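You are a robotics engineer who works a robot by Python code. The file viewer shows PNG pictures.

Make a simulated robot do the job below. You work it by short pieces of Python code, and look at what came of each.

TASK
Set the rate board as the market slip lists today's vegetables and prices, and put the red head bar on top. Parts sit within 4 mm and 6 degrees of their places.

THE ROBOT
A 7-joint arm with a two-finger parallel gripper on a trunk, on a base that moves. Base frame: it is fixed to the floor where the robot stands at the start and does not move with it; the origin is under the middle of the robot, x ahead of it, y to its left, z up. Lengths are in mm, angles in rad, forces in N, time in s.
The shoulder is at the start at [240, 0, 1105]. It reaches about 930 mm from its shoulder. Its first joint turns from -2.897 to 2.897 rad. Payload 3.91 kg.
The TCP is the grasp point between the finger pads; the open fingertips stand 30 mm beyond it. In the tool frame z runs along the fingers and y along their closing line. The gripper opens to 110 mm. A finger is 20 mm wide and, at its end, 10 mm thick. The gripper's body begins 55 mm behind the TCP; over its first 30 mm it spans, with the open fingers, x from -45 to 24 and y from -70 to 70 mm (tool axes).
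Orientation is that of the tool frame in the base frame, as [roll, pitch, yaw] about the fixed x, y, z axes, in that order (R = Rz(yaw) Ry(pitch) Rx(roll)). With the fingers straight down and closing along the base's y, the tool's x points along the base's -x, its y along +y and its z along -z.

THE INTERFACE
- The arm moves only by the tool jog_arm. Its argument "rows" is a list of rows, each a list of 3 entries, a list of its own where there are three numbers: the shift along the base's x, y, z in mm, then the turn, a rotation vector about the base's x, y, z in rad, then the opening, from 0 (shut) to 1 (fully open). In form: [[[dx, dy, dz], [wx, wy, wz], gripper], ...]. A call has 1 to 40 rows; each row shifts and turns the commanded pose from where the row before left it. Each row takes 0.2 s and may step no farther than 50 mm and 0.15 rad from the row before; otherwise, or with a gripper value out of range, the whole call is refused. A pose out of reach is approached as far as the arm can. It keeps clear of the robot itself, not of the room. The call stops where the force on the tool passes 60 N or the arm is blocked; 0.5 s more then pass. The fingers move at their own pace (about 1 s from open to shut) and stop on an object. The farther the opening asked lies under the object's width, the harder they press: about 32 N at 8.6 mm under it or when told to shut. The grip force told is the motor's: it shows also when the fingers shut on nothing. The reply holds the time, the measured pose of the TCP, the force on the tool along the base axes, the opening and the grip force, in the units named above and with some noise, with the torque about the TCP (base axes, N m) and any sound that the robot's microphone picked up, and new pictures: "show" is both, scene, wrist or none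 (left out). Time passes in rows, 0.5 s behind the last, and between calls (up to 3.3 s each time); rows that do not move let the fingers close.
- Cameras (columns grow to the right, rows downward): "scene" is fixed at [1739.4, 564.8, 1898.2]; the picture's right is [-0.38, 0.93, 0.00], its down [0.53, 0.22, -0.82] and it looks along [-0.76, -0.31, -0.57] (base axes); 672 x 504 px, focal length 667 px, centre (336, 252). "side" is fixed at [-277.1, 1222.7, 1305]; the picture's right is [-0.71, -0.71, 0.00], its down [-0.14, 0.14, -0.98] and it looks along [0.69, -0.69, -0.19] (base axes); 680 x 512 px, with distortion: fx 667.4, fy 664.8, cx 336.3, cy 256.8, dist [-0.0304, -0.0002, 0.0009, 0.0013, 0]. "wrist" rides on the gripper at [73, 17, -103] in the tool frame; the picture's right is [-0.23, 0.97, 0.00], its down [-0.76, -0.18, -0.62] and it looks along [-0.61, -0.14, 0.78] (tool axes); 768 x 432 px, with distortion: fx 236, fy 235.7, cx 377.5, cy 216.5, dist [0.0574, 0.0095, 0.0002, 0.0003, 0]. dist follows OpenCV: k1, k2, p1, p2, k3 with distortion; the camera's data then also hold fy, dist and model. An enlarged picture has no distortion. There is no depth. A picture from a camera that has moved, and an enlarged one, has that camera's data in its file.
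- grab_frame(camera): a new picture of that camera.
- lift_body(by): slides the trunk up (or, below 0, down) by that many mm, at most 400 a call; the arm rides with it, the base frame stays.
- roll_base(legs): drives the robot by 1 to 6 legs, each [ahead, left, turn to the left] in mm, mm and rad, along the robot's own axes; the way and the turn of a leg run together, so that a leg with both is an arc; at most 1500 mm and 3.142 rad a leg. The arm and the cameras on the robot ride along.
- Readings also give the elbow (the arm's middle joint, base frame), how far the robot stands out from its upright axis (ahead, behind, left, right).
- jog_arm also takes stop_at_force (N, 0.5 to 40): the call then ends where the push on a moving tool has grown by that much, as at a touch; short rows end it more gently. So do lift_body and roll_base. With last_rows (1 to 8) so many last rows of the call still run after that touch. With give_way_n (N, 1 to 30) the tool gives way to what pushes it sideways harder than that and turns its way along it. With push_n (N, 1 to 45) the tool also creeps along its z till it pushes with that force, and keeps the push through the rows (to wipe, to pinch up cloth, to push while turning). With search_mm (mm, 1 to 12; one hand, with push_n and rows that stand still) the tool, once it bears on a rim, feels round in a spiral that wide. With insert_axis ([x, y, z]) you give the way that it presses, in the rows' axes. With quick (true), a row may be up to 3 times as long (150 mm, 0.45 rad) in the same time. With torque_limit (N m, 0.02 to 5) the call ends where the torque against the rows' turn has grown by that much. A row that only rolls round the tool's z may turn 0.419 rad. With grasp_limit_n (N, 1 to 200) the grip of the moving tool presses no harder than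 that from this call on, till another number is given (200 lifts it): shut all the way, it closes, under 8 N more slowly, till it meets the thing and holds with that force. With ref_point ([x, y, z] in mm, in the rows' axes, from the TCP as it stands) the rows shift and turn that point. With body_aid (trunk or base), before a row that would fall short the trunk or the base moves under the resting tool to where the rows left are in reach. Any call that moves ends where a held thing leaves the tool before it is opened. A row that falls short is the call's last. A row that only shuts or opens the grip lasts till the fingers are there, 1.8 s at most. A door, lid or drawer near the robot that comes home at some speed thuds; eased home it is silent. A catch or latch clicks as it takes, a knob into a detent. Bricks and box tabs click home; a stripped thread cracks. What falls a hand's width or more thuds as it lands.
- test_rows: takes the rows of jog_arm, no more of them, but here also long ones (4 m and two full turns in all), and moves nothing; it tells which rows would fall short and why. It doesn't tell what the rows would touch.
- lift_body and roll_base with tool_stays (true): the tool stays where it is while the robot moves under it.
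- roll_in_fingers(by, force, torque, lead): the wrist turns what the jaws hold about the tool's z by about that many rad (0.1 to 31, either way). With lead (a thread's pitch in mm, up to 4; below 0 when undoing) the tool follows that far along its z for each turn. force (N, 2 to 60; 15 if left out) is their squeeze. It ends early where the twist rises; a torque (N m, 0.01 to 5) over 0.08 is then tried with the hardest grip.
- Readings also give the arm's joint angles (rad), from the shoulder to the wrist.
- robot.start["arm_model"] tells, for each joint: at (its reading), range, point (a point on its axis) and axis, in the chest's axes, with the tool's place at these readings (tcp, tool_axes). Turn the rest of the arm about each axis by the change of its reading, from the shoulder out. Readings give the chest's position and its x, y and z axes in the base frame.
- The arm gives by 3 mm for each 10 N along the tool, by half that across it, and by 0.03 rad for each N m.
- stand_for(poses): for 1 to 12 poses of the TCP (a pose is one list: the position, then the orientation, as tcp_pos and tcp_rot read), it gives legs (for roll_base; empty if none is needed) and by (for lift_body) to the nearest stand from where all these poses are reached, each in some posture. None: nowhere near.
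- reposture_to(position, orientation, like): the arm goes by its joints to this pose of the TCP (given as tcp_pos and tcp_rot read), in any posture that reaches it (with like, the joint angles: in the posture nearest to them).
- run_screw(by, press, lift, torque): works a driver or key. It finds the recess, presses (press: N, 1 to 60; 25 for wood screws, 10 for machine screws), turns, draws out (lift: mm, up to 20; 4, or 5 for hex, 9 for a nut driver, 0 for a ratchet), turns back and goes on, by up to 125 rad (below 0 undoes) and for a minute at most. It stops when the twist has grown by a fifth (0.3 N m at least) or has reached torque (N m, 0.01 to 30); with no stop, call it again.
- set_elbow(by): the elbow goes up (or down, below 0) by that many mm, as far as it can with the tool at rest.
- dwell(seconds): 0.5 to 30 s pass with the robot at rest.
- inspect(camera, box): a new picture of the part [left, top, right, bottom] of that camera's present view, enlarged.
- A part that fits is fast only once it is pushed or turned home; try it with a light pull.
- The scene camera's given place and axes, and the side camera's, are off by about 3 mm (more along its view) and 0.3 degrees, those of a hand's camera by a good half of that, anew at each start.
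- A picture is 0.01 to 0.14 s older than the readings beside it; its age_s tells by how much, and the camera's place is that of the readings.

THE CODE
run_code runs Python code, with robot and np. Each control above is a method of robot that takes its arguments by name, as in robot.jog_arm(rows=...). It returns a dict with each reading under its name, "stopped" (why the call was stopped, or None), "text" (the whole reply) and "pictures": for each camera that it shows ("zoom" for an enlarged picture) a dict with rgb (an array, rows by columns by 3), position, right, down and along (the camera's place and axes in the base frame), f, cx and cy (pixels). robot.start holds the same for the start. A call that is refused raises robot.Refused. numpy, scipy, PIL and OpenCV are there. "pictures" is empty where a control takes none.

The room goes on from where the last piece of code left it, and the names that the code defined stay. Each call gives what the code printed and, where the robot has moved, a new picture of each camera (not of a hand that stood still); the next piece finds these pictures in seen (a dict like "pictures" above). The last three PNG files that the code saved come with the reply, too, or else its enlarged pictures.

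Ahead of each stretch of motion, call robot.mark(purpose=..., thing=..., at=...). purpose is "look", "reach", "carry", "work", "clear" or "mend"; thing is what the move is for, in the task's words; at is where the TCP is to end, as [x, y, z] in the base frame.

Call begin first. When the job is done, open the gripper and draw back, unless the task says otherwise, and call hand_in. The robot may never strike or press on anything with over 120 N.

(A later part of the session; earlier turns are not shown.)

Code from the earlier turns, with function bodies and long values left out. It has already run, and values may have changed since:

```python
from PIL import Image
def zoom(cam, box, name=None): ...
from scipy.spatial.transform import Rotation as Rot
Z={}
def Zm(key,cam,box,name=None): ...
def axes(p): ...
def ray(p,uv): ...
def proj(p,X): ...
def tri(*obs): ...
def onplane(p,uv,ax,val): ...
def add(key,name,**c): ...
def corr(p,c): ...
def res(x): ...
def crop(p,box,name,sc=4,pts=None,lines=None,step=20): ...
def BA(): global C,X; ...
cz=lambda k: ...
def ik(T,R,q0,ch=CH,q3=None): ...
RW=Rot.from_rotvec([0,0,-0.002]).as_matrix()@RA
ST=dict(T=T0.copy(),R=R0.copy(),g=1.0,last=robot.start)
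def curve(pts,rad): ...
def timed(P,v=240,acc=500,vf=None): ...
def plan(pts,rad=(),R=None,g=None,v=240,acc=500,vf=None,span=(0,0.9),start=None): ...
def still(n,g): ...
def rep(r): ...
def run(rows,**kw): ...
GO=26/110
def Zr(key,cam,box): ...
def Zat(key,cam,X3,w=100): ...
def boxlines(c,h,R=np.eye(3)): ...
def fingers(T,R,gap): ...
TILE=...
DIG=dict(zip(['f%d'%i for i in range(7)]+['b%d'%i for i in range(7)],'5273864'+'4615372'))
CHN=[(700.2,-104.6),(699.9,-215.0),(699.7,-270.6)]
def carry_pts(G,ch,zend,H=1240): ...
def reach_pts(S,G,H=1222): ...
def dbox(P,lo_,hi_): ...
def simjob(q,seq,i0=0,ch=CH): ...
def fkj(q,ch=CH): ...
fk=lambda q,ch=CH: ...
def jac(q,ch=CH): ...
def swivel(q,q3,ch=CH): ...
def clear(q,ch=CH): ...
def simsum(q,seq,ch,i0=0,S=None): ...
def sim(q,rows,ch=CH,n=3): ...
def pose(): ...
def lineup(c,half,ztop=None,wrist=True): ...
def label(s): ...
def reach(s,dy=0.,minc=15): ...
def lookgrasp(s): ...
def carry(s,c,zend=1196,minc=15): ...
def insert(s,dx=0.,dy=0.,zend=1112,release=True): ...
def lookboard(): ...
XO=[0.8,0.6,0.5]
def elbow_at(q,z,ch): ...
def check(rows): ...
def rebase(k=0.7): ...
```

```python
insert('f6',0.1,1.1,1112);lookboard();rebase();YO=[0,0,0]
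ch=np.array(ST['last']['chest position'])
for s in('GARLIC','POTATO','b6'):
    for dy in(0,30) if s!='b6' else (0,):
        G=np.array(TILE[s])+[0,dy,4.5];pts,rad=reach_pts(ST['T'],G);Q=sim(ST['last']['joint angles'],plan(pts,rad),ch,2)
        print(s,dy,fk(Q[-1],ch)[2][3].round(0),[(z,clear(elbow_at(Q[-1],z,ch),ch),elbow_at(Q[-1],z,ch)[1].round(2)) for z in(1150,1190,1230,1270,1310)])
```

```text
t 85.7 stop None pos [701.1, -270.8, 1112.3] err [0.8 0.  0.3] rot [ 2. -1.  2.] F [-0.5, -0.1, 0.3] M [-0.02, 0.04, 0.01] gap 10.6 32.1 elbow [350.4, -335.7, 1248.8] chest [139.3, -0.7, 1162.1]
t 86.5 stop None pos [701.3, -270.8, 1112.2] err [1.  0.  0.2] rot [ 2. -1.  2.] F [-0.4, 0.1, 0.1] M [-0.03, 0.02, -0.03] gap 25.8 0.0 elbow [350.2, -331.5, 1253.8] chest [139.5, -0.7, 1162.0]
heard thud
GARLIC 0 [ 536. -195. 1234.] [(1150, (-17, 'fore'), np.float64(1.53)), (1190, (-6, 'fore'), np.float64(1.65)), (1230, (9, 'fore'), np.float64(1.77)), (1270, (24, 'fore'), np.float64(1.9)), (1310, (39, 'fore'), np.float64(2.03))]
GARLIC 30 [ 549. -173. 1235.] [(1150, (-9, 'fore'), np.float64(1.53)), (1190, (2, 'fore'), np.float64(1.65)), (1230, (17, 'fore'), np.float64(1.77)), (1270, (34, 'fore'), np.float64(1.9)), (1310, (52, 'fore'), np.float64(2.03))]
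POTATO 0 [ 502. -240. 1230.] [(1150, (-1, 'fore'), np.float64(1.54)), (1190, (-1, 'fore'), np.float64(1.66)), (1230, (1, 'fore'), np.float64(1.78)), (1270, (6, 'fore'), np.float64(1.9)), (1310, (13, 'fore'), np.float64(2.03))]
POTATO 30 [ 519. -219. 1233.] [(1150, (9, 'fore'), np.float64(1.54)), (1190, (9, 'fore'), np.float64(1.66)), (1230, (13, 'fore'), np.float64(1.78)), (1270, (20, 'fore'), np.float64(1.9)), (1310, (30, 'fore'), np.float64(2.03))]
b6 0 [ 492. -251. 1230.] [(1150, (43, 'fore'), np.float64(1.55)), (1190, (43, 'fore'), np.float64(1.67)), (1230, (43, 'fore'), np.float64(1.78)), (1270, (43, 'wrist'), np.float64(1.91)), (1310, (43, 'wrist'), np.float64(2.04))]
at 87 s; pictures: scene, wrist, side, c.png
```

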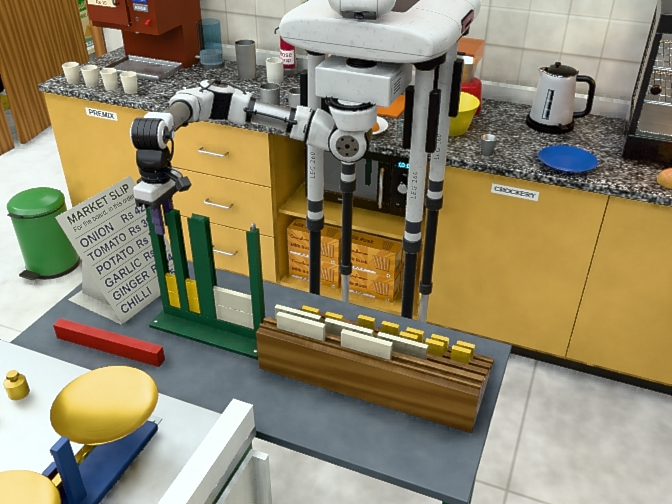

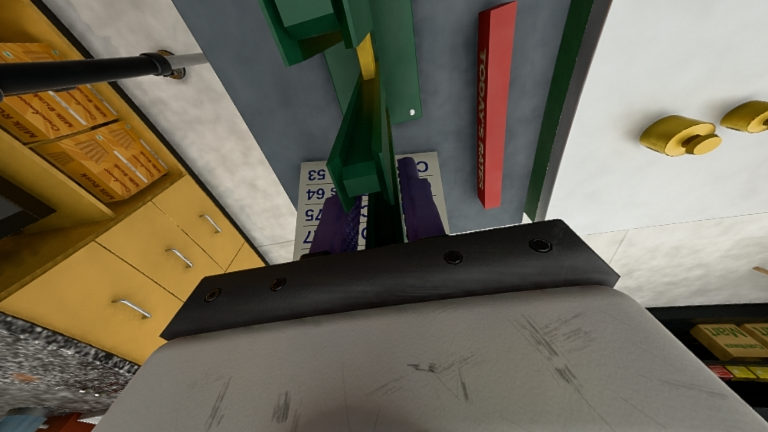

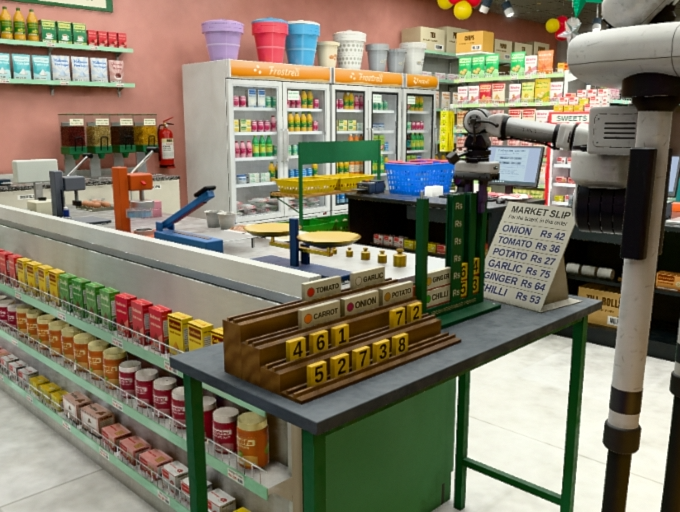

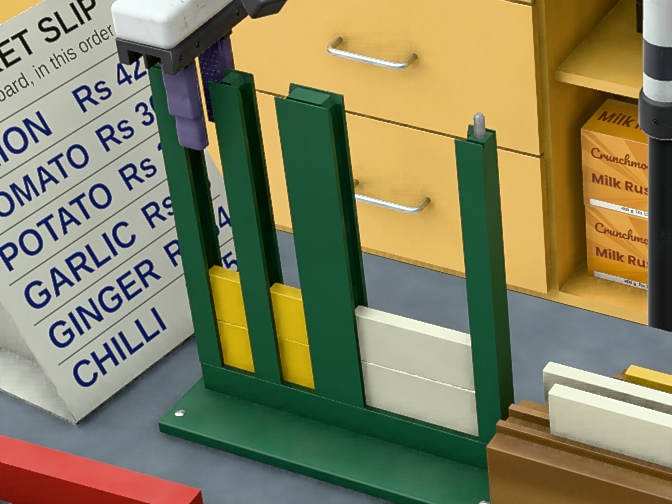

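```python
def tiltR(a): return Rot.from_rotvec([-a,0,0]).as_matrix()@RW
print(tiltR(.3)[:,2])
for s in('GARLIC','POTATO'):
    for dy,a in((30,.15),(25,.25),(15,.35),(10,.45)):
        G=np.array(TILE[s])+[0,dy,4.5];pts,rad=reach_pts(ST['T'],G);rows=plan(pts,rad,R=tiltR(a),span=(.2,.7));Q=sim(ST['last']['joint angles'],rows,ch,2)
        print(s,dy,a,fk(Q[-1],ch)[2][3].round(0),min(clear(q,ch) for q in Q),[(z,clear(elbow_at(Q[-1],z,ch),ch)[0],float(elbow_at(Q[-1],z,ch)[5].round(2))) for z in(1150,1190,1230,1270)])
        pts,rad=carry_pts(G,(700.2,-104.6+dy),1120,1228);Q=sim(Q[-1],plan(pts,rad,start=G),ch,2)
        print('   carry max q2,q6',Q[:,1].max().round(2),Q[:,5].max().round(2),(Q[:,1]+Q[:,5]).max().round(2))
```

```text
[ 0.    -0.296 -0.955]
GARLIC 30 0.15 [ 559. -147. 1247.] (33, 'fore') [(1150, -1, 1.79), (1190, 9, 1.67), (1230, 25, 1.55), (1270, 45, 1.42)]
   carry max q2,q6 2.12 1.83 3.95
GARLIC 25 0.25 [ 564. -133. 1252.] (40, 'fore') [(1150, 3, 1.87), (1190, 12, 1.75), (1230, 28, 1.63), (1270, 49, 1.5)]
   carry max q2,q6 2.16 1.87 4.02
GARLIC 15 0.35 [ 567. -123. 1256.] (43, 'fore') [(1150, 5, 1.95), (1190, 13, 1.82), (1230, 30, 1.7), (1270, 51, 1.57)]
   carry max q2,q6 2.16 1.92 4.09
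GARLIC 10 0.45 [ 571. -109. 1257.] (47, 'fore') [(1150, 9, 2.02), (1190, 15, 1.9), (1230, 32, 1.77), (1270, 55, 1.64)]
   carry max q2,q6 2.16 1.99 4.16
POTATO 30 0.15 [ 534. -192. 1248.] (27, 'fore') [(1150, 17, 1.71), (1190, 18, 1.59), (1230, 23, 1.47), (1270, 33, 1.34)]
   carry max q2,q6 2.14 1.83 3.96
POTATO 25 0.25 [ 542. -177. 1254.] (33, 'fore') [(1150, 20, 1.79), (1190, 21, 1.67), (1230, 27, 1.55), (1270, 38, 1.42)]
   carry max q2,q6 2.16 1.87 4.03
POTATO 15 0.35 [ 546. -166. 1259.] (36, 'fore') [(1150, 22, 1.87), (1190, 23, 1.75), (1230, 29, 1.63), (1270, 40, 1.5)]
   carry max q2,q6 2.16 1.93 4.09
POTATO 10 0.45 [ 554. -154. 1255.] (38, 'fore') [(1150, 25, 1.94), (1190, 25, 1.82), (1230, 31, 1.7), (1270, 43, 1.57)]
   carry max q2,q6 2.16 1.99 4.16
at 87 s; pictures: none, as the robot has not moved
```

```python
G=np.array(TILE['GARLIC'])+[0,28,4.5];pts,rad=reach_pts(ST['T'],G);pts[-1]=G+[0,0,55];pts[-2]=G+[0,0,110];rad[-1]=(50,45);rad[1]=(100,70)
rows=plan(pts,rad,g=GO,vf=lambda q,u,L:170 if u<130 else 240);P=ST['T']+np.cumsum([a[0] for a in rows],0);print(P.round(0))
assert all(p[2]>1205 for p in P if -70<p[1]<10) and check(rows)>15
robot.mark(purpose='reach',thing='GARLIC tile',at=G.tolist())
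r=run(rows);print(r['joint angles'],clear(np.array(r['joint angles']),ch))
r=robot.set_elbow(by=float(1295-r['elbow'][2]));ST['last']=r;rep(r);print(r['joint angles'],clear(np.array(r['joint angles']),ch))
```

```text
[[ 701. -271. 1122.]
 [ 701. -271. 1151.]
 [ 701. -270. 1184.]
 [ 702. -256. 1214.]
 [ 705. -224. 1222.]
 [ 709. -178. 1222.]
 [ 713. -131. 1222.]
 [ 717.  -83. 1222.]
 [ 720.  -36. 1222.]
 [ 725.   11. 1215.]
 [ 732.   53. 1195.]
 [ 740.   82. 1159.]
 [ 749.  103. 1117.]
 [ 754.  115. 1073.]
 [ 755.  117. 1044.]
 [ 755.  118. 1034.]]
rows 16 clear (58, 'fore') if lower (35, 'fore') elbow-> [ 541. -174. 1262.]
t 90.2 stop None pos [752.1, 117.9, 1034.5] err [-2.5  0.4  0.3] rot [0. 3. 1.] F [0.0, -0.2, -0.4] M [-0.01, 0.0, -0.02] gap 25.8 0.1 elbow [540.3, -179.7, 1247.6] chest [139.5, -0.7, 1161.8]
[0.63, 1.806, -1.588, 1.686, -1.337, 1.529, -0.522] (51, 'fore')
t 91.2 stop None pos [753.0, 117.2, 1034.1] err [-1.6 -0.3 -0.1] rot [0. 3. 1.] F [0.2, -0.6, 0.1] M [-0.01, -0.03, 0.03] gap 25.8 0.2 elbow [533.5, -166.1, 1289.8] chest [139.6, -0.8, 1161.8]
[0.62, 1.948, -1.716, 1.686, -1.206, 1.395, -0.565] (71, 'fore')
at 91 s; pictures: scene, wrist, side
```

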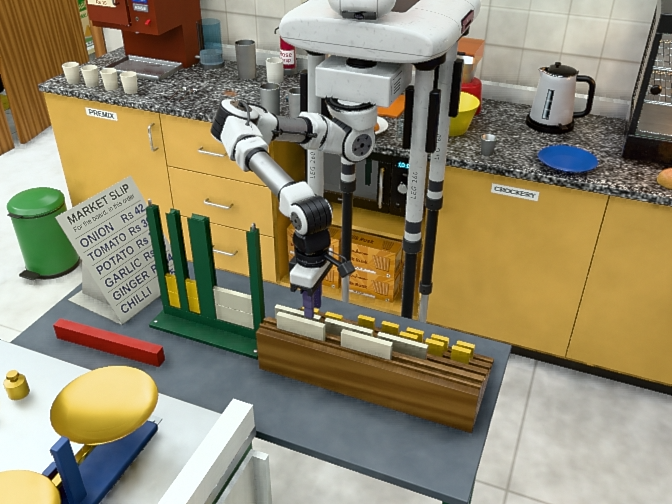

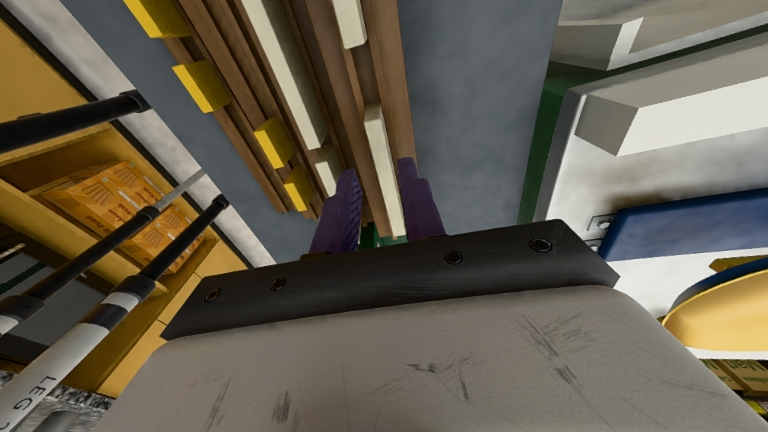

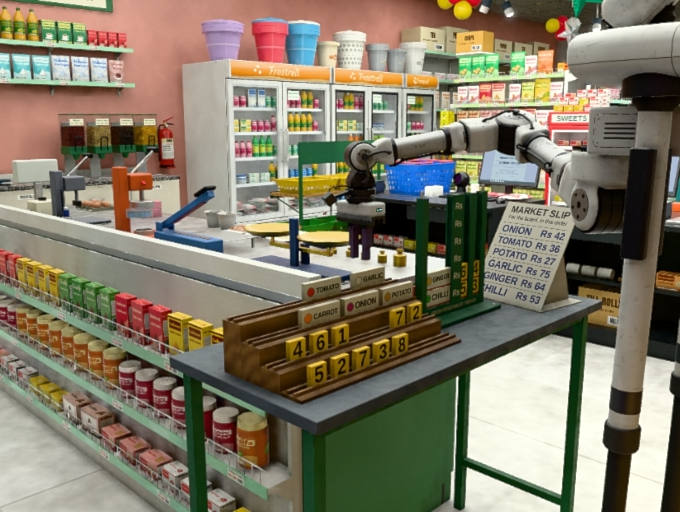

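```python
def handclear(rows,held=None,skip_end=0.,skip_start=0.):
    # least distance of hand (and held tile) points from the board, leaving out the stretch over the channel
    g=lambda a,b,c:np.array(np.meshgrid(np.linspace(*a,6),np.linspace(*b,9),np.linspace(*c,5))).reshape(3,-1).T
    H=np.r_[g((-10,10),(-28,28),(-55,30)),g((-45,24),(-70,70),(-110,-55)),g((55,105),(-5,40),(-135,-80))]
    if held is not None:H=np.r_[H,held]
    T=ST['T'].copy();R=ST['R'].copy();S=T.copy();E=T+np.sum([a[0] for a in rows],0);m=1e9
    for d,w,_ in rows:
        for k in range(4):
            T=T+np.array(d)/4;R=Rot.from_rotvec(np.array(w)/4).as_matrix()@R
            if np.linalg.norm((T-E)[:2])<skip_end or np.linalg.norm((T-S)[:2])<skip_start:continue
            W=T+H@R.T;m=min(m,dbox(W,[689,-308,820],[711,-33,1136]).min(),dbox(W,[696,-43.5,1100],[704,-35,1154.5]).min(),dbox(W,[695,-305,1100],[704,-296.5,1154.5]).min())
    return round(m,1)
def carry(s,c,zend=1196,minc=15):
    robot.mark(purpose='reach',thing=label(s),at=ST['T'].tolist())
    r=run(still(1,0));assert 9.5<r['finger_gap']<13 and not r['stopped']
    T,R=pose();dy=T[1]-TILE[s][1];ST['dy']=dy;ST['dz']=T[2]-TILE[s][2]
    half=20 if s in DIG else 55
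    held=(np.array([[x,y,z] for x in(-6,6) for y in np.linspace(-half,half,23) for z in(0,-45)])+TILE[s]-T)@R
    tgt=(CHN[c][0]+XO[c],CHN[c][1]+dy+YO[c]);G=ST['T']
    if TILE[s][1]-half<110:
        pts=[(G[0],G[1],1240),(tgt[0],tgt[1],1240),(tgt[0],tgt[1],zend)];l=np.linalg.norm(np.array(pts[1])-pts[0]);rad=[(min(230,1240-G[2]-60),min(l-52,170)),(50,28)]
    else: pts,rad=carry_pts(G,tgt,zend)
    rows=plan(pts,rad,vf=lambda q,u,L:(130 if u<25 else 240) if L-u>70 else 130)
    hc=handclear(rows,held,skip_end=3);print('hand clear',hc)
    assert check(rows)>minc and hc>3
    robot.mark(purpose='carry',thing=label(s),at=[tgt[0],tgt[1],1112])
    r=run(rows);assert not r['stopped'];print('tile off',np.round([r['tcp_pos'][0]-CHN[c][0],r['tcp_pos'][1]-dy-CHN[c][1]],1))
rebase();rows=plan([G],v=110);assert check(rows)>8
r=run(rows);print(clear(np.array(r['joint angles']),ch))
carry('GARLIC',0);lineup(0,54.5,pose()[0][2]-ST['dz']+0.5,False)
```

```text
rows 4 clear (31, 'fore') if lower (11, 'fore') elbow-> [ 544. -168. 1264.]
t 92.4 stop None pos [753.7, 116.7, 978.6] err [-0.9 -0.8 -0.6] rot [0. 3. 1.] F [-0.2, -0.6, -0.1] M [-0.02, 0.02, -0.01] gap 25.8 0.1 elbow [546.9, -172.8, 1248.7] chest [139.5, -0.7, 1162.3]
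(23, 'fore')
t 93.2 stop None pos [753.8, 116.6, 978.6] err [-0.8 -0.9 -0.6] rot [2. 1. 1.] F [0.0, 1.0, -0.2] M [-0.04, -0.01, 0.01] gap 11.3 32.0 elbow [546.5, -171.5, 1249.1] chest [139.5, -0.7, 1162.3]
hand clear 18.5
rows 13 clear (29, 'fore') if lower (175, 'fore') elbow-> [ 405. -277. 1327.]
t 96.2 stop None pos [699.9, -80.5, 1195.2] err [-1.1 -3.  -0.8] rot [0. 3. 1.] F [0.3, 0.4, -0.7] M [0.02, -0.01, -0.02] gap 11.3 32.0 elbow [413.6, -282.8, 1307.4] chest [139.5, -0.7, 1161.6]
tile off [-0.3 -3. ]
at 96 s; pictures: scene, wrist, side, a.png, b.png
```

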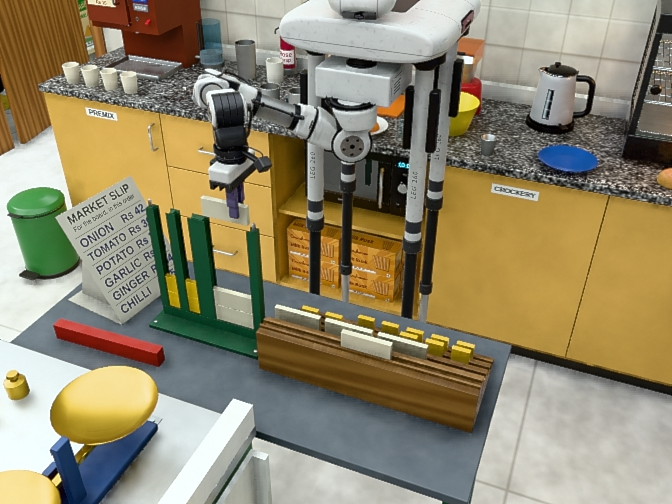

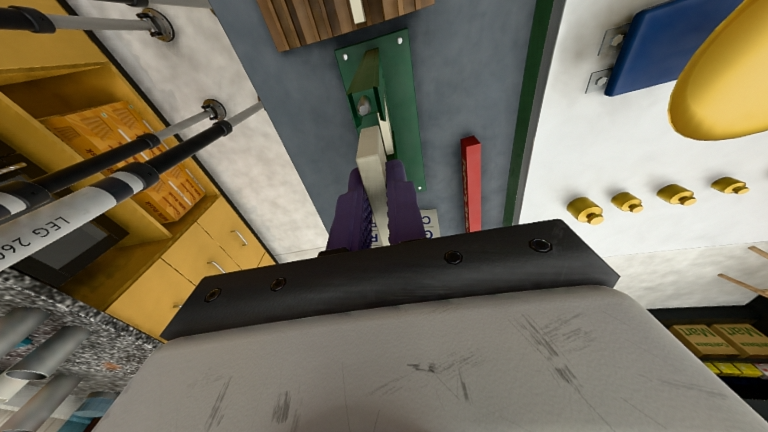

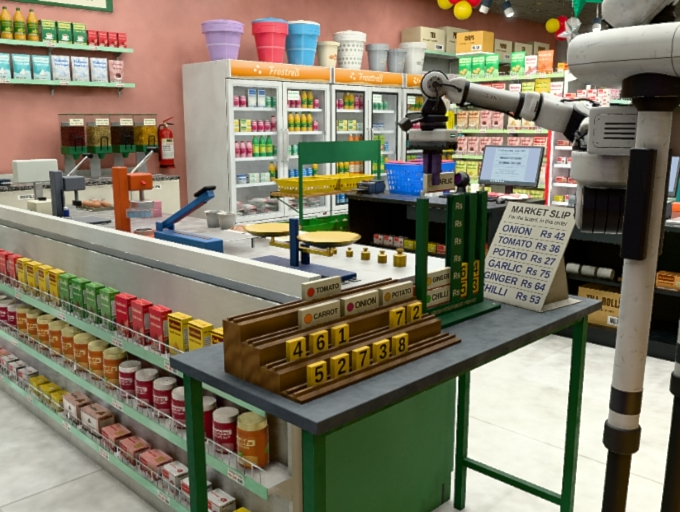

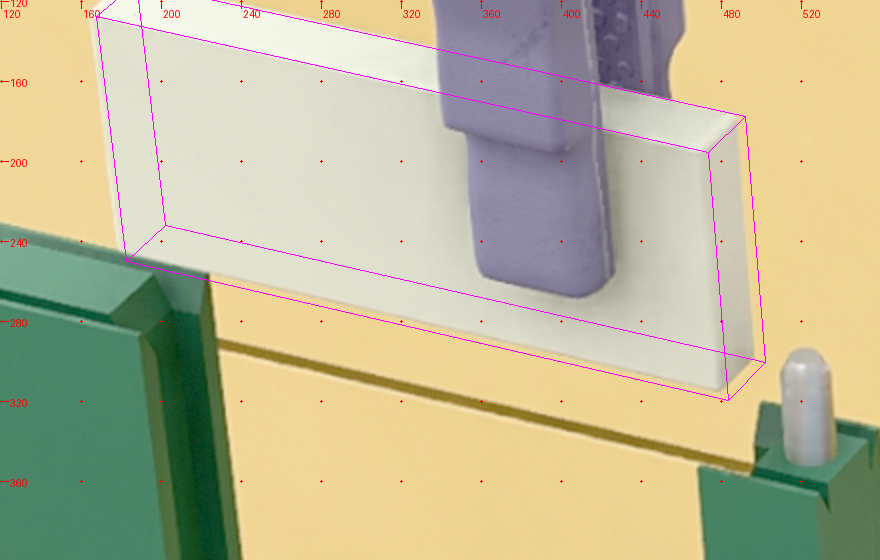

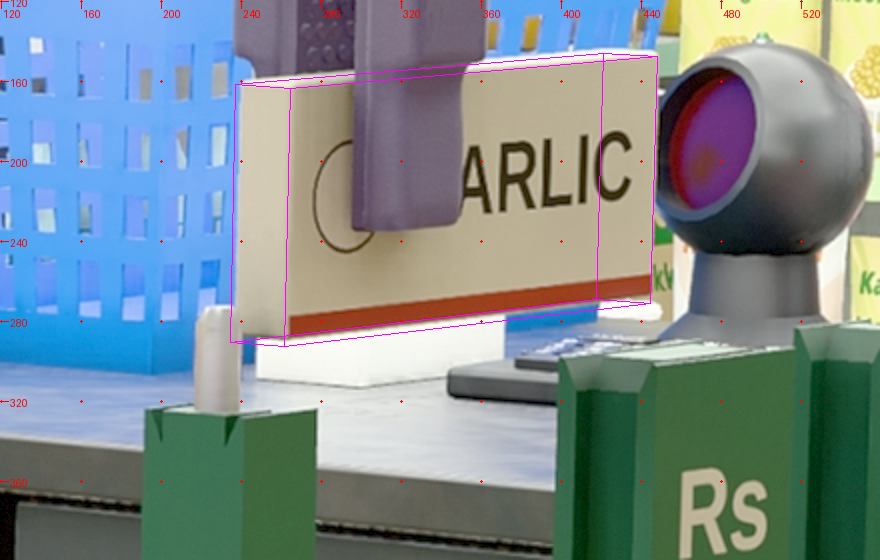

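```python
from scipy.ndimage import map_coordinates,gaussian_filter1d
def edge(p,a,b,w=10):
    uv=proj(p,np.linspace(a,b,25));o=np.arange(-w,w+.01,.25);im=p['rgb'].astype(float)
    pr=np.array([[map_coordinates(im[...,k],[uv[:,1],uv[:,0]+d],order=1).mean() for k in range(3)] for d in o])
    g=np.linalg.norm(gaussian_filter1d(pr,3,axis=0,order=1),axis=1);return o[np.argmax(g)]
def offset(c,half):
    z=pose()[0][2]-ST['dz'];x,y=CHN[c];A=[];B=[];W=[]
    for k,sg in(('s1',1),('d1',-1)):
        p=cz(k);l=edge(p,(x+6,y-sg*half,z-41),(x+6,y-sg*half,z-30));r_=edge(p,(x-6,y+sg*half,z-41),(x-6,y+sg*half,z-30))
        u=proj(p,[(x,y,z-35),(x+1,y,z-35),(x,y+1,z-35)])[:,0];A.append(u[1:]-u[0]);B.append((l+r_)/2);W.append(r_-l)
    d=np.linalg.solve(A,B);print('seen offset',d.round(2),'width diff px',W);return d,max(np.abs(W))
def reach(s,dy=0.,minc=15,R=None):
    G=np.array(TILE[s])+[0,dy,4.5];pts,rad=reach_pts(ST['T'],G)
    rows=plan(pts,rad,g=GO,R=R,span=(.25,.75),vf=lambda q,u,L:(170 if u<130 else 240) if L-u>75 else 110)
    hc=handclear(rows,skip_start=2);print('hand clear',hc)
    assert check(rows)>minc and hc>10
    robot.mark(purpose='reach',thing=label(s),at=G.tolist())
    r=run(rows);assert not r['stopped'];return rows
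offset(0,54.5)
insert('GARLIC',0,1.6,1113);lookboard();rebase()
reach('b5');carry('b5',1);lineup(1,19.5,pose()[0][2]-ST['dz']+0.5,False);offset(1,19.5)
```

```text
seen offset [ 0.38 -1.41] width diff px [np.float64(-1.0), np.float64(-1.0)]
t 99.9 stop None pos [700.2, -77.6, 1113.5] err [-0.8 -1.7  0.5] rot [2. 3. 1.] F [-0.2, 0.5, -0.6] M [0.04, -0.02, -0.01] gap 11.3 32.5 elbow [417.3, -297.4, 1269.4] chest [139.6, -0.7, 1161.6]
t 100.7 stop None pos [700.1, -77.7, 1113.5] err [-0.9 -1.8  0.5] rot [2. 3. 1.] F [0.1, 0.3, -0.4] M [-0.01, 0.0, 0.01] gap 26.3 0.0 elbow [415.6, -296.2, 1272.7] chest [139.5, -0.7, 1161.6]
heard thud
hand clear 21.1
rows 16 clear (53, 'fore') if lower (53, 'fore') elbow-> [ 529. -209. 1221.]
t 104.3 stop None pos [639.0, 118.9, 911.4] err [ 0.3 -0.4  0.2] rot [0. 3. 1.] F [0.8, -0.4, -0.7] M [0.01, -0.03, -0.04] gap 26.3 0.1 elbow [529.0, -214.0, 1206.0] chest [139.5, -0.7, 1162.1]
t 105.1 stop None pos [639.0, 119.0, 911.7] err [ 0.3 -0.3  0.5] rot [2. 3. 1.] F [0.0, -0.5, 0.1] M [-0.01, 0.0, -0.03] gap 11.3 32.6 elbow [529.0, -214.0, 1206.0] chest [139.5, -0.7, 1162.1]
hand clear 36.3
rows 17 clear (54, 'fore') if lower (161, 'fore') elbow-> [ 379. -317. 1268.]
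t 109.0 stop None pos [700.1, -215.0, 1196.2] err [-0.4  0.3  0.2] rot [0. 3. 1.] F [0.4, 0.5, -0.4] M [-0.02, 0.01, -0.01] gap 11.3 32.4 elbow [374.8, -314.9, 1285.2] chest [139.5, -0.7, 1162.3]
tile off [0.2 0.3]
seen offset [0.53 0.86] width diff px [np.float64(-0.75), np.float64(0.5)]
at 109 s; pictures: scene, wrist, side, c.png, a.png, b.png
```

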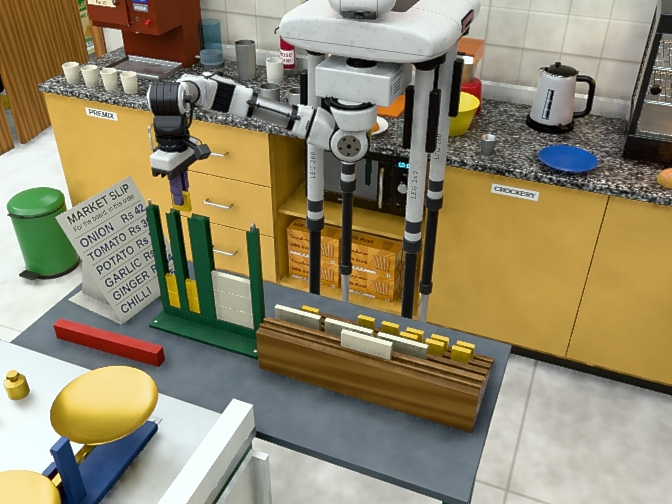

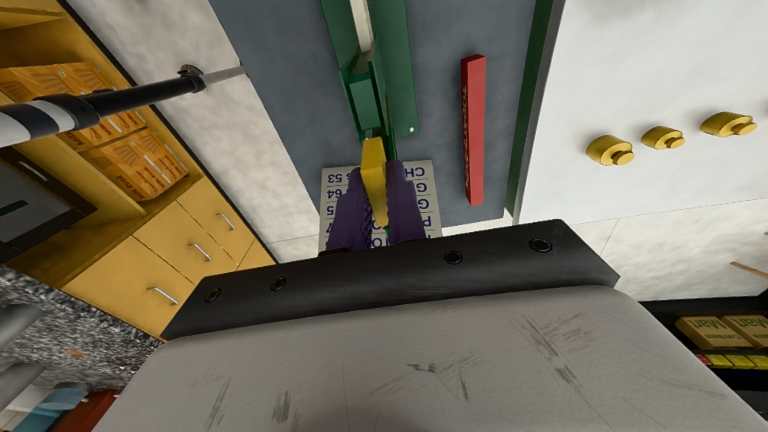

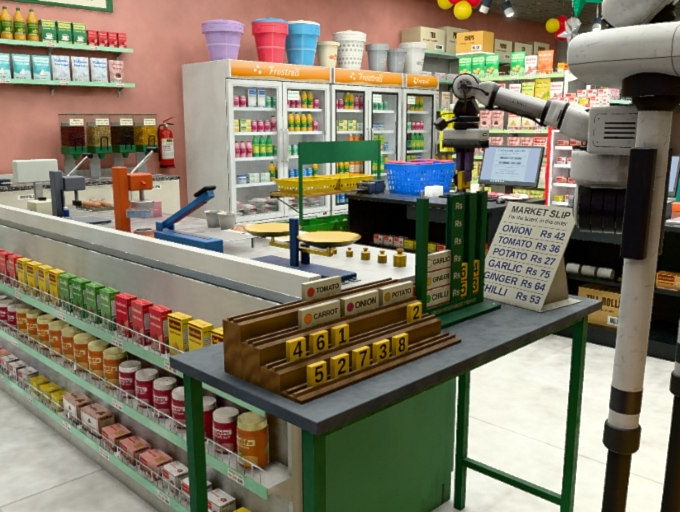

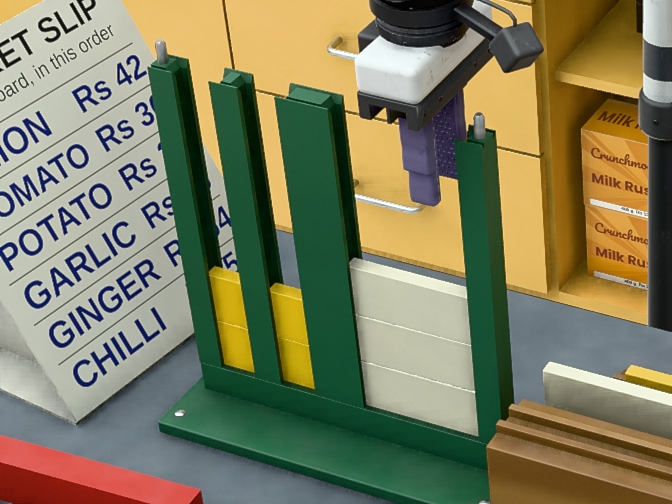

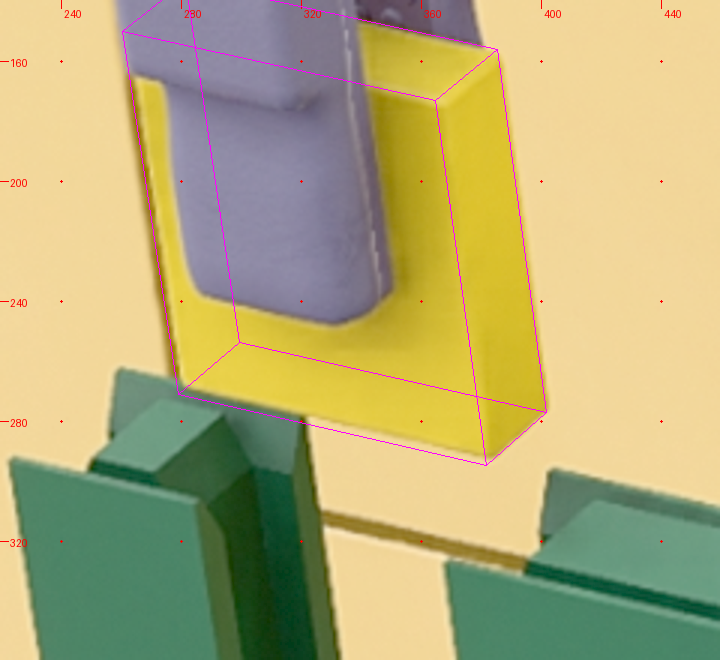

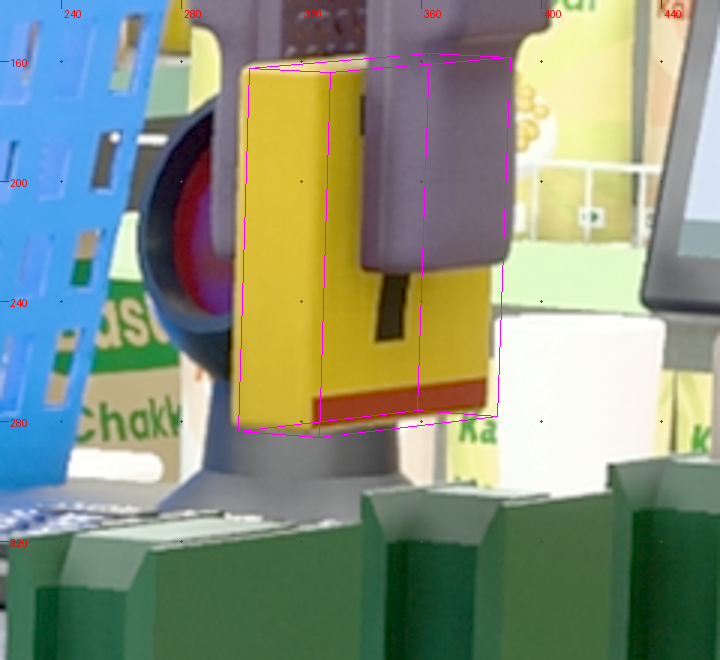

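```python
def aim(s,c):
    half=19.5 if s in DIG else 54.5
    lineup(c,half,pose()[0][2]-ST['dz']+0.5,False);d,w=offset(c,half);assert w<3.1 and np.abs(d).max()<3.5
    return float(0.4-d[0]),float(0.2-d[1])
insert('b5',-0.1,-0.6,1112);rebase()
reach('f0');carry('f0',2);insert('f0',*aim('f0',2),1112);lookboard();rebase()
for dy,a in((28,0),(30,.15),(32,.25),(34,.33)):
    G=np.array(TILE['POTATO'])+[0,dy,4.5];pts,rad=reach_pts(ST['T'],G);rows=plan(pts,rad,R=tiltR(a),span=(.25,.75));Q=sim(ST['last']['joint angles'],rows,ch,2)
    print(dy,a,fk(Q[-1],ch)[2][3].round(0),min(clear(q,ch) for q in Q),[(z,clear(elbow_at(Q[-1],z,ch),ch)[0]) for z in(1150,1190,1230,1270)],handclear(rows,skip_start=2))
```

```text
t 112.8 stop None pos [699.8, -215.4, 1113.6] err [-0.6  0.5  1.6] rot [0. 3. 1.] F [-0.9, 1.0, 0.0] M [-0.02, 0.01, 0.03] gap 11.2 32.6 elbow [359.5, -327.8, 1257.1] chest [139.6, -0.7, 1162.1]
t 113.6 stop None pos [699.7, -215.5, 1113.7] err [-0.7  0.4  1.7] rot [0. 3. 1.] F [-1.0, -0.4, 0.2] M [-0.02, 0.01, 0.04] gap 25.8 0.0 elbow [359.5, -327.8, 1257.1] chest [139.5, -0.7, 1162.1]
heard thud
hand clear 24.9
rows 24 clear (101, 'elbow') if lower (73, 'elbow') elbow-> [ 587.   83. 1216.]
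t 118.8 stop None pos [581.4, 417.9, 874.7] err [ 0.2 -0.4 -2.5] rot [0. 3. 1.] F [-0.2, 0.3, -0.5] M [0.02, 0.02, -0.03] gap 25.8 0.1 elbow [594.5, 70.7, 1173.1] chest [140.7, -0.7, 1162.6]
t 119.6 stop None pos [581.8, 417.9, 876.3] err [ 0.6 -0.4 -0.9] rot [-1.  5.  2.] F [-3.0, -0.7, 0.1] M [-0.05, 0.12, 0.01] gap 11.0 31.7 elbow [594.5, 70.7, 1173.1] chest [140.5, -0.7, 1162.6]
hand clear 21.4
rows 23 clear (67, 'elbow') if lower (157, 'fore') elbow-> [ 374. -323. 1258.]
t 124.7 stop None pos [701.3, -270.5, 1196.3] err [1.1 0.5 0.3] rot [2. 2. 2.] F [-0.2, 0.1, 0.3] M [-0.04, 0.0, 0.0] gap 10.9 31.5 elbow [360.4, -314.8, 1294.5] chest [139.7, 0.8, 1162.6]
tile off [1.6 0.5]
seen offset [1.46 1.63] width diff px [np.float64(6.25), np.float64(-1.75)]
Traceback (most recent call last):
  File "code35", line 6, in <module>
    reach('f0');carry('f0',2);insert('f0',*aim('f0',2),1112);lookboard();rebase()
                                           ~~~^^^^^^^^
  File "code35", line 3, in aim
    lineup(c,half,pose()[0][2]-ST['dz']+0.5,False);d,w=offset(c,half);assert w<3.1 and np.abs(d).max()<3.5
                                                                             ^^^^^^^^^^^^^^^^^^^^^^^^^^^^^
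AssertionError
at 125 s; pictures: scene, wrist, side, a.png, b.png
```

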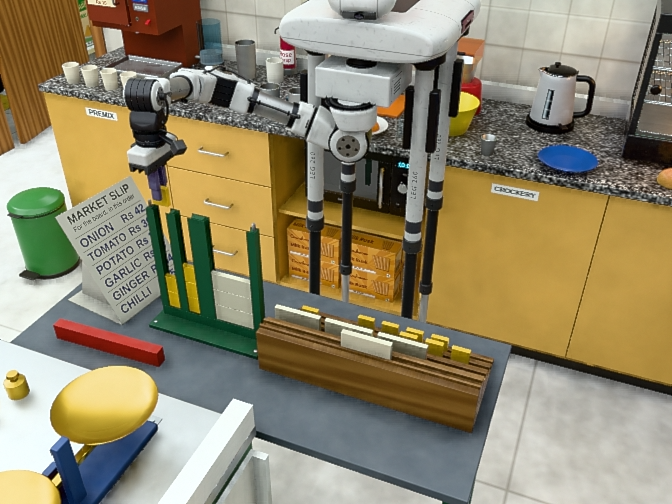

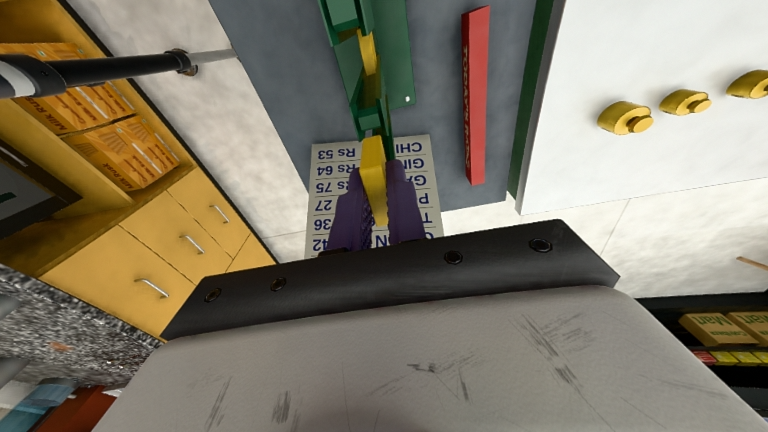

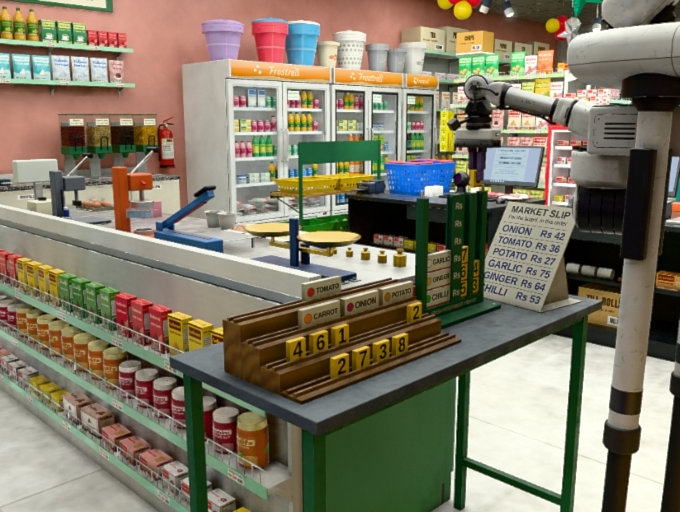

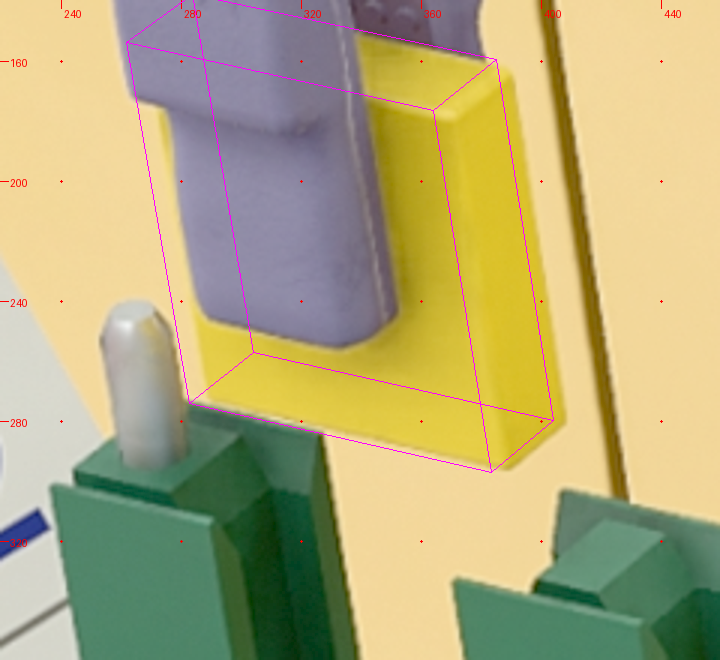

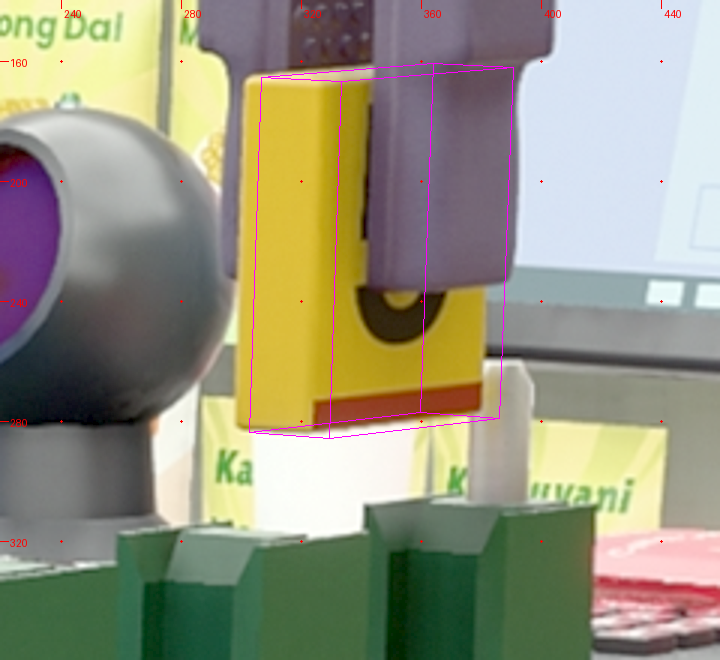

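```python
def offset(c,half):
    z=pose()[0][2]-ST['dz'];x,y=CHN[c];A=[];B=[];W=[]
    for k,sg in(('s1',1),('d1',-1)):
        p=cz(k);l=edge(p,(x+6,y-sg*half,z-41),(x+6,y-sg*half,z-30));r_=edge(p,(x-6,y+sg*half,z-41),(x-6,y+sg*half,z-30))
        if k=='s1' and c>0:l=r_+0.75
        u=proj(p,[(x,y,z-35),(x+1,y,z-35),(x,y+1,z-35)])[:,0];A.append(u[1:]-u[0]);B.append((l+r_)/2);W.append(float(r_-l))
    d=np.linalg.solve(A,B);print('seen offset',d.round(2),'width diff px',W);return d,max(np.abs(W))
insert('f0',*aim('f0',2),1112);lookboard();rebase();YO=[0,-.4,-.5]
for dy,a in((28,0),(30,.15),(32,.25),(34,.33)):
    G=np.array(TILE['POTATO'])+[0,dy,4.5];pts,rad=reach_pts(ST['T'],G);rows=plan(pts,rad,R=tiltR(a),span=(.25,.75));Q=sim(ST['last']['joint angles'],rows,ch,2)
    print(dy,a,fk(Q[-1],ch)[2][3].round(0),min(clear(q,ch) for q in Q),[(z,clear(elbow_at(Q[-1],z,ch),ch)[0]) for z in(1150,1190,1230,1270)],handclear(rows,skip_start=2))
```

```text
seen offset [0.85 2.57] width diff px [-0.75, -1.75]
t 128.6 stop None pos [701.3, -273.2, 1110.6] err [ 1.5  0.2 -1.4] rot [2. 2. 2.] F [0.1, 0.7, -0.1] M [-0.01, 0.02, -0.01] gap 10.9 31.9 elbow [349.4, -332.9, 1252.2] chest [139.6, 0.8, 1162.6]
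t 129.4 stop None pos [701.4, -273.3, 1110.6] err [ 1.6  0.1 -1.4] rot [2. 2. 1.] F [-0.3, -0.2, -0.2] M [-0.02, 0.0, -0.02] gap 26.2 0.0 elbow [349.4, -332.9, 1252.2] chest [139.7, 0.8, 1162.6]
heard None
28 0 [ 517. -221. 1233.] (13, 'fore') [(1150, 8), (1190, 9), (1230, 13), (1270, 20)] 27.9
30 0.15 [ 534. -193. 1249.] (27, 'fore') [(1150, 17), (1190, 18), (1230, 23), (1270, 33)] 28.0
32 0.25 [ 544. -172. 1256.] (36, 'fore') [(1150, 22), (1190, 23), (1230, 29), (1270, 40)] 28.1
34 0.33 [ 552. -155. 1259.] (42, 'fore') [(1150, 25), (1190, 26), (1230, 33), (1270, 46)] 28.2
at 129 s; pictures: scene, wrist, side, a.png, b.png, c.png
```

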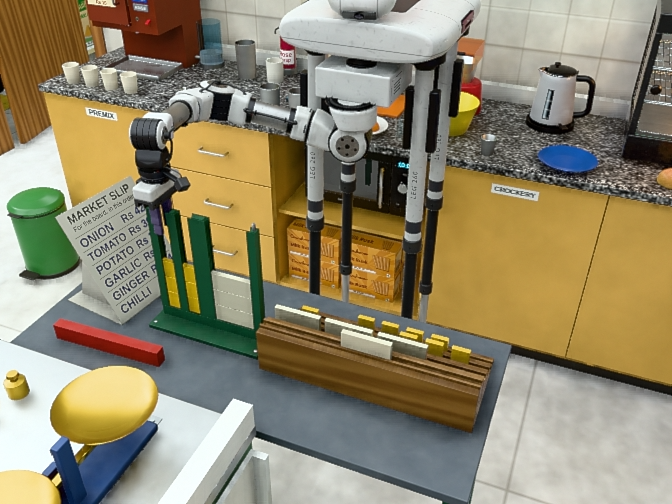

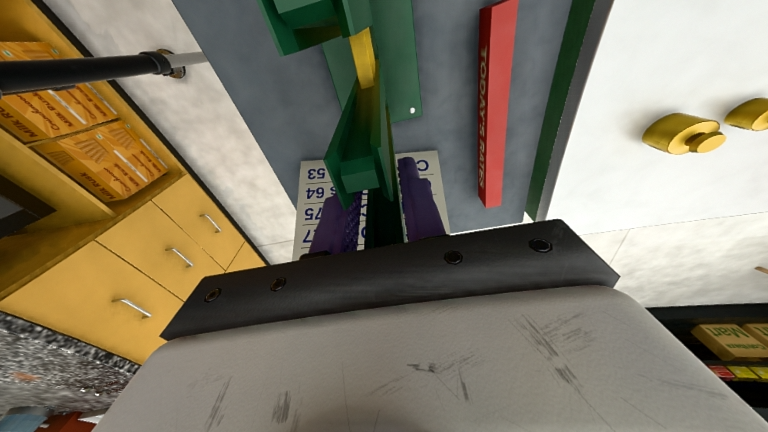

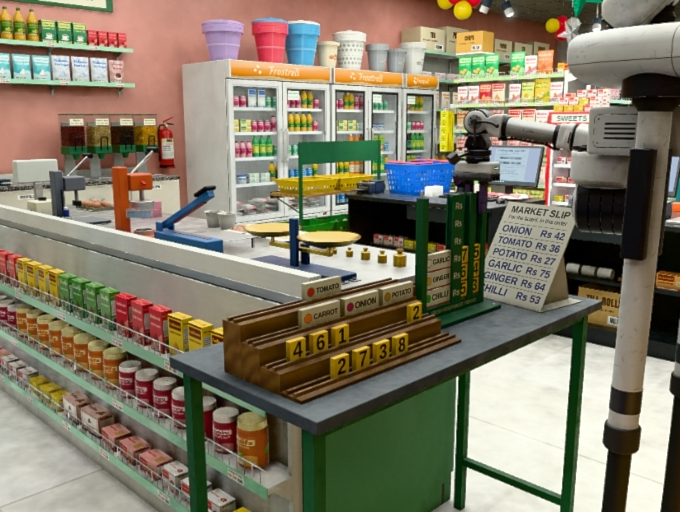

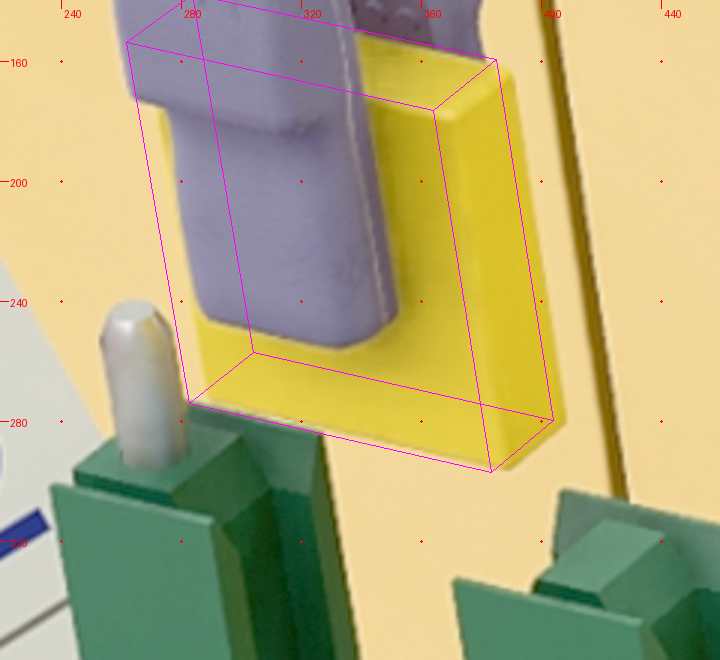

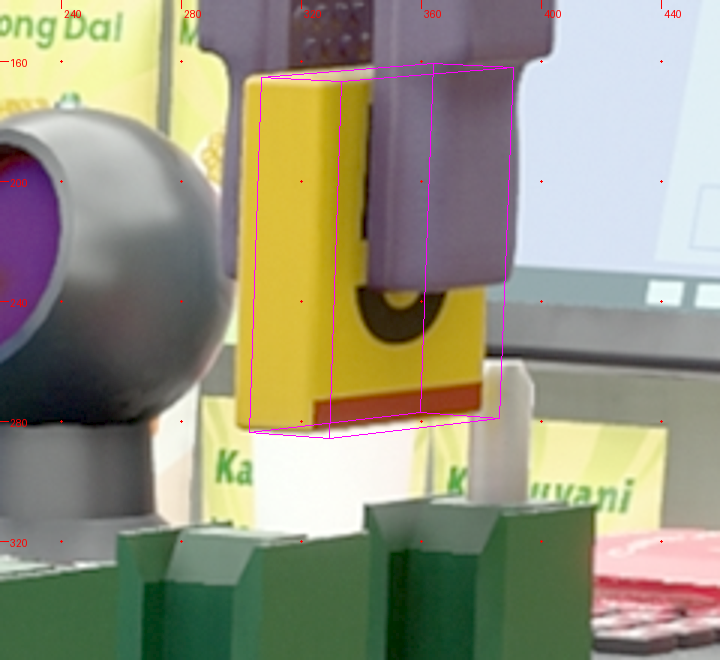

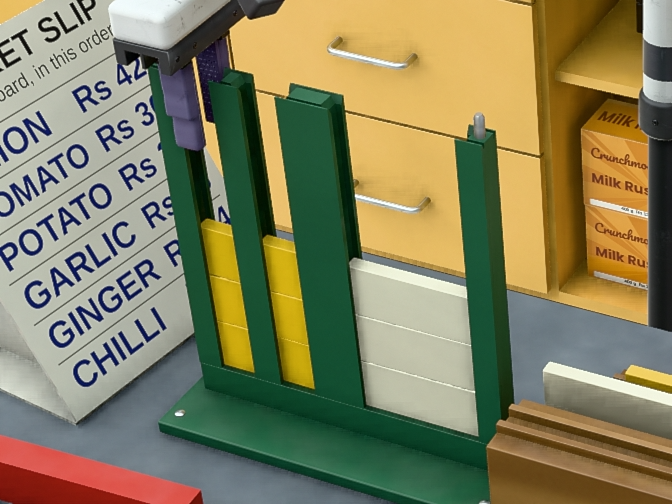

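```python
G=np.array(TILE['POTATO'])+[0,27,4.5];RT=tiltR(.26)
w=Rot.from_matrix(RT@ST['R'].T).as_rotvec();S=ST['T']
t=robot.test_rows(rows=[[[0,0,110],[0,0,0],GO],[[0,float(G[1]-S[1]),0],w.tolist(),GO],[[-4,0,float(G[2]-S[2]-110)],[0,0,0],GO],[[0,0,float(1240-G[2])],[0,0,0],0],[[4,-159,0],[0,0,0],0],[[0,0,-120],[0,0,0],0]])['text'];print(t)
assert t.startswith('every row')
reach('POTATO',27,15,RT);print(ST['last']['joint angles'],clear(np.array(ST['last']['joint angles']),ch))
Zat('d1','side',[690,30,1080],200);Image.fromarray(Z['d1']['rgb']).save('a.png')
```

```text
every row is in reach
hand clear 18.1
rows 19 clear (36, 'fore') if lower (24, 'fore') elbow-> [ 543. -172. 1257.]
t 133.7 stop None pos [697.0, 81.3, 944.8] err [ 0.5 -0.3 -0.4] rot [-258.    5.   -3.] F [-0.2, -1.0, 0.2] M [-0.01, 0.02, 0.01] gap 26.2 0.0 elbow [543.2, -177.0, 1238.8] chest [139.7, 0.8, 1163.0]
[0.627, 1.806, -1.799, 1.892, -1.497, 1.531, -0.335] (29, 'fore')
at 134 s; pictures: scene, wrist, side, a.png
```

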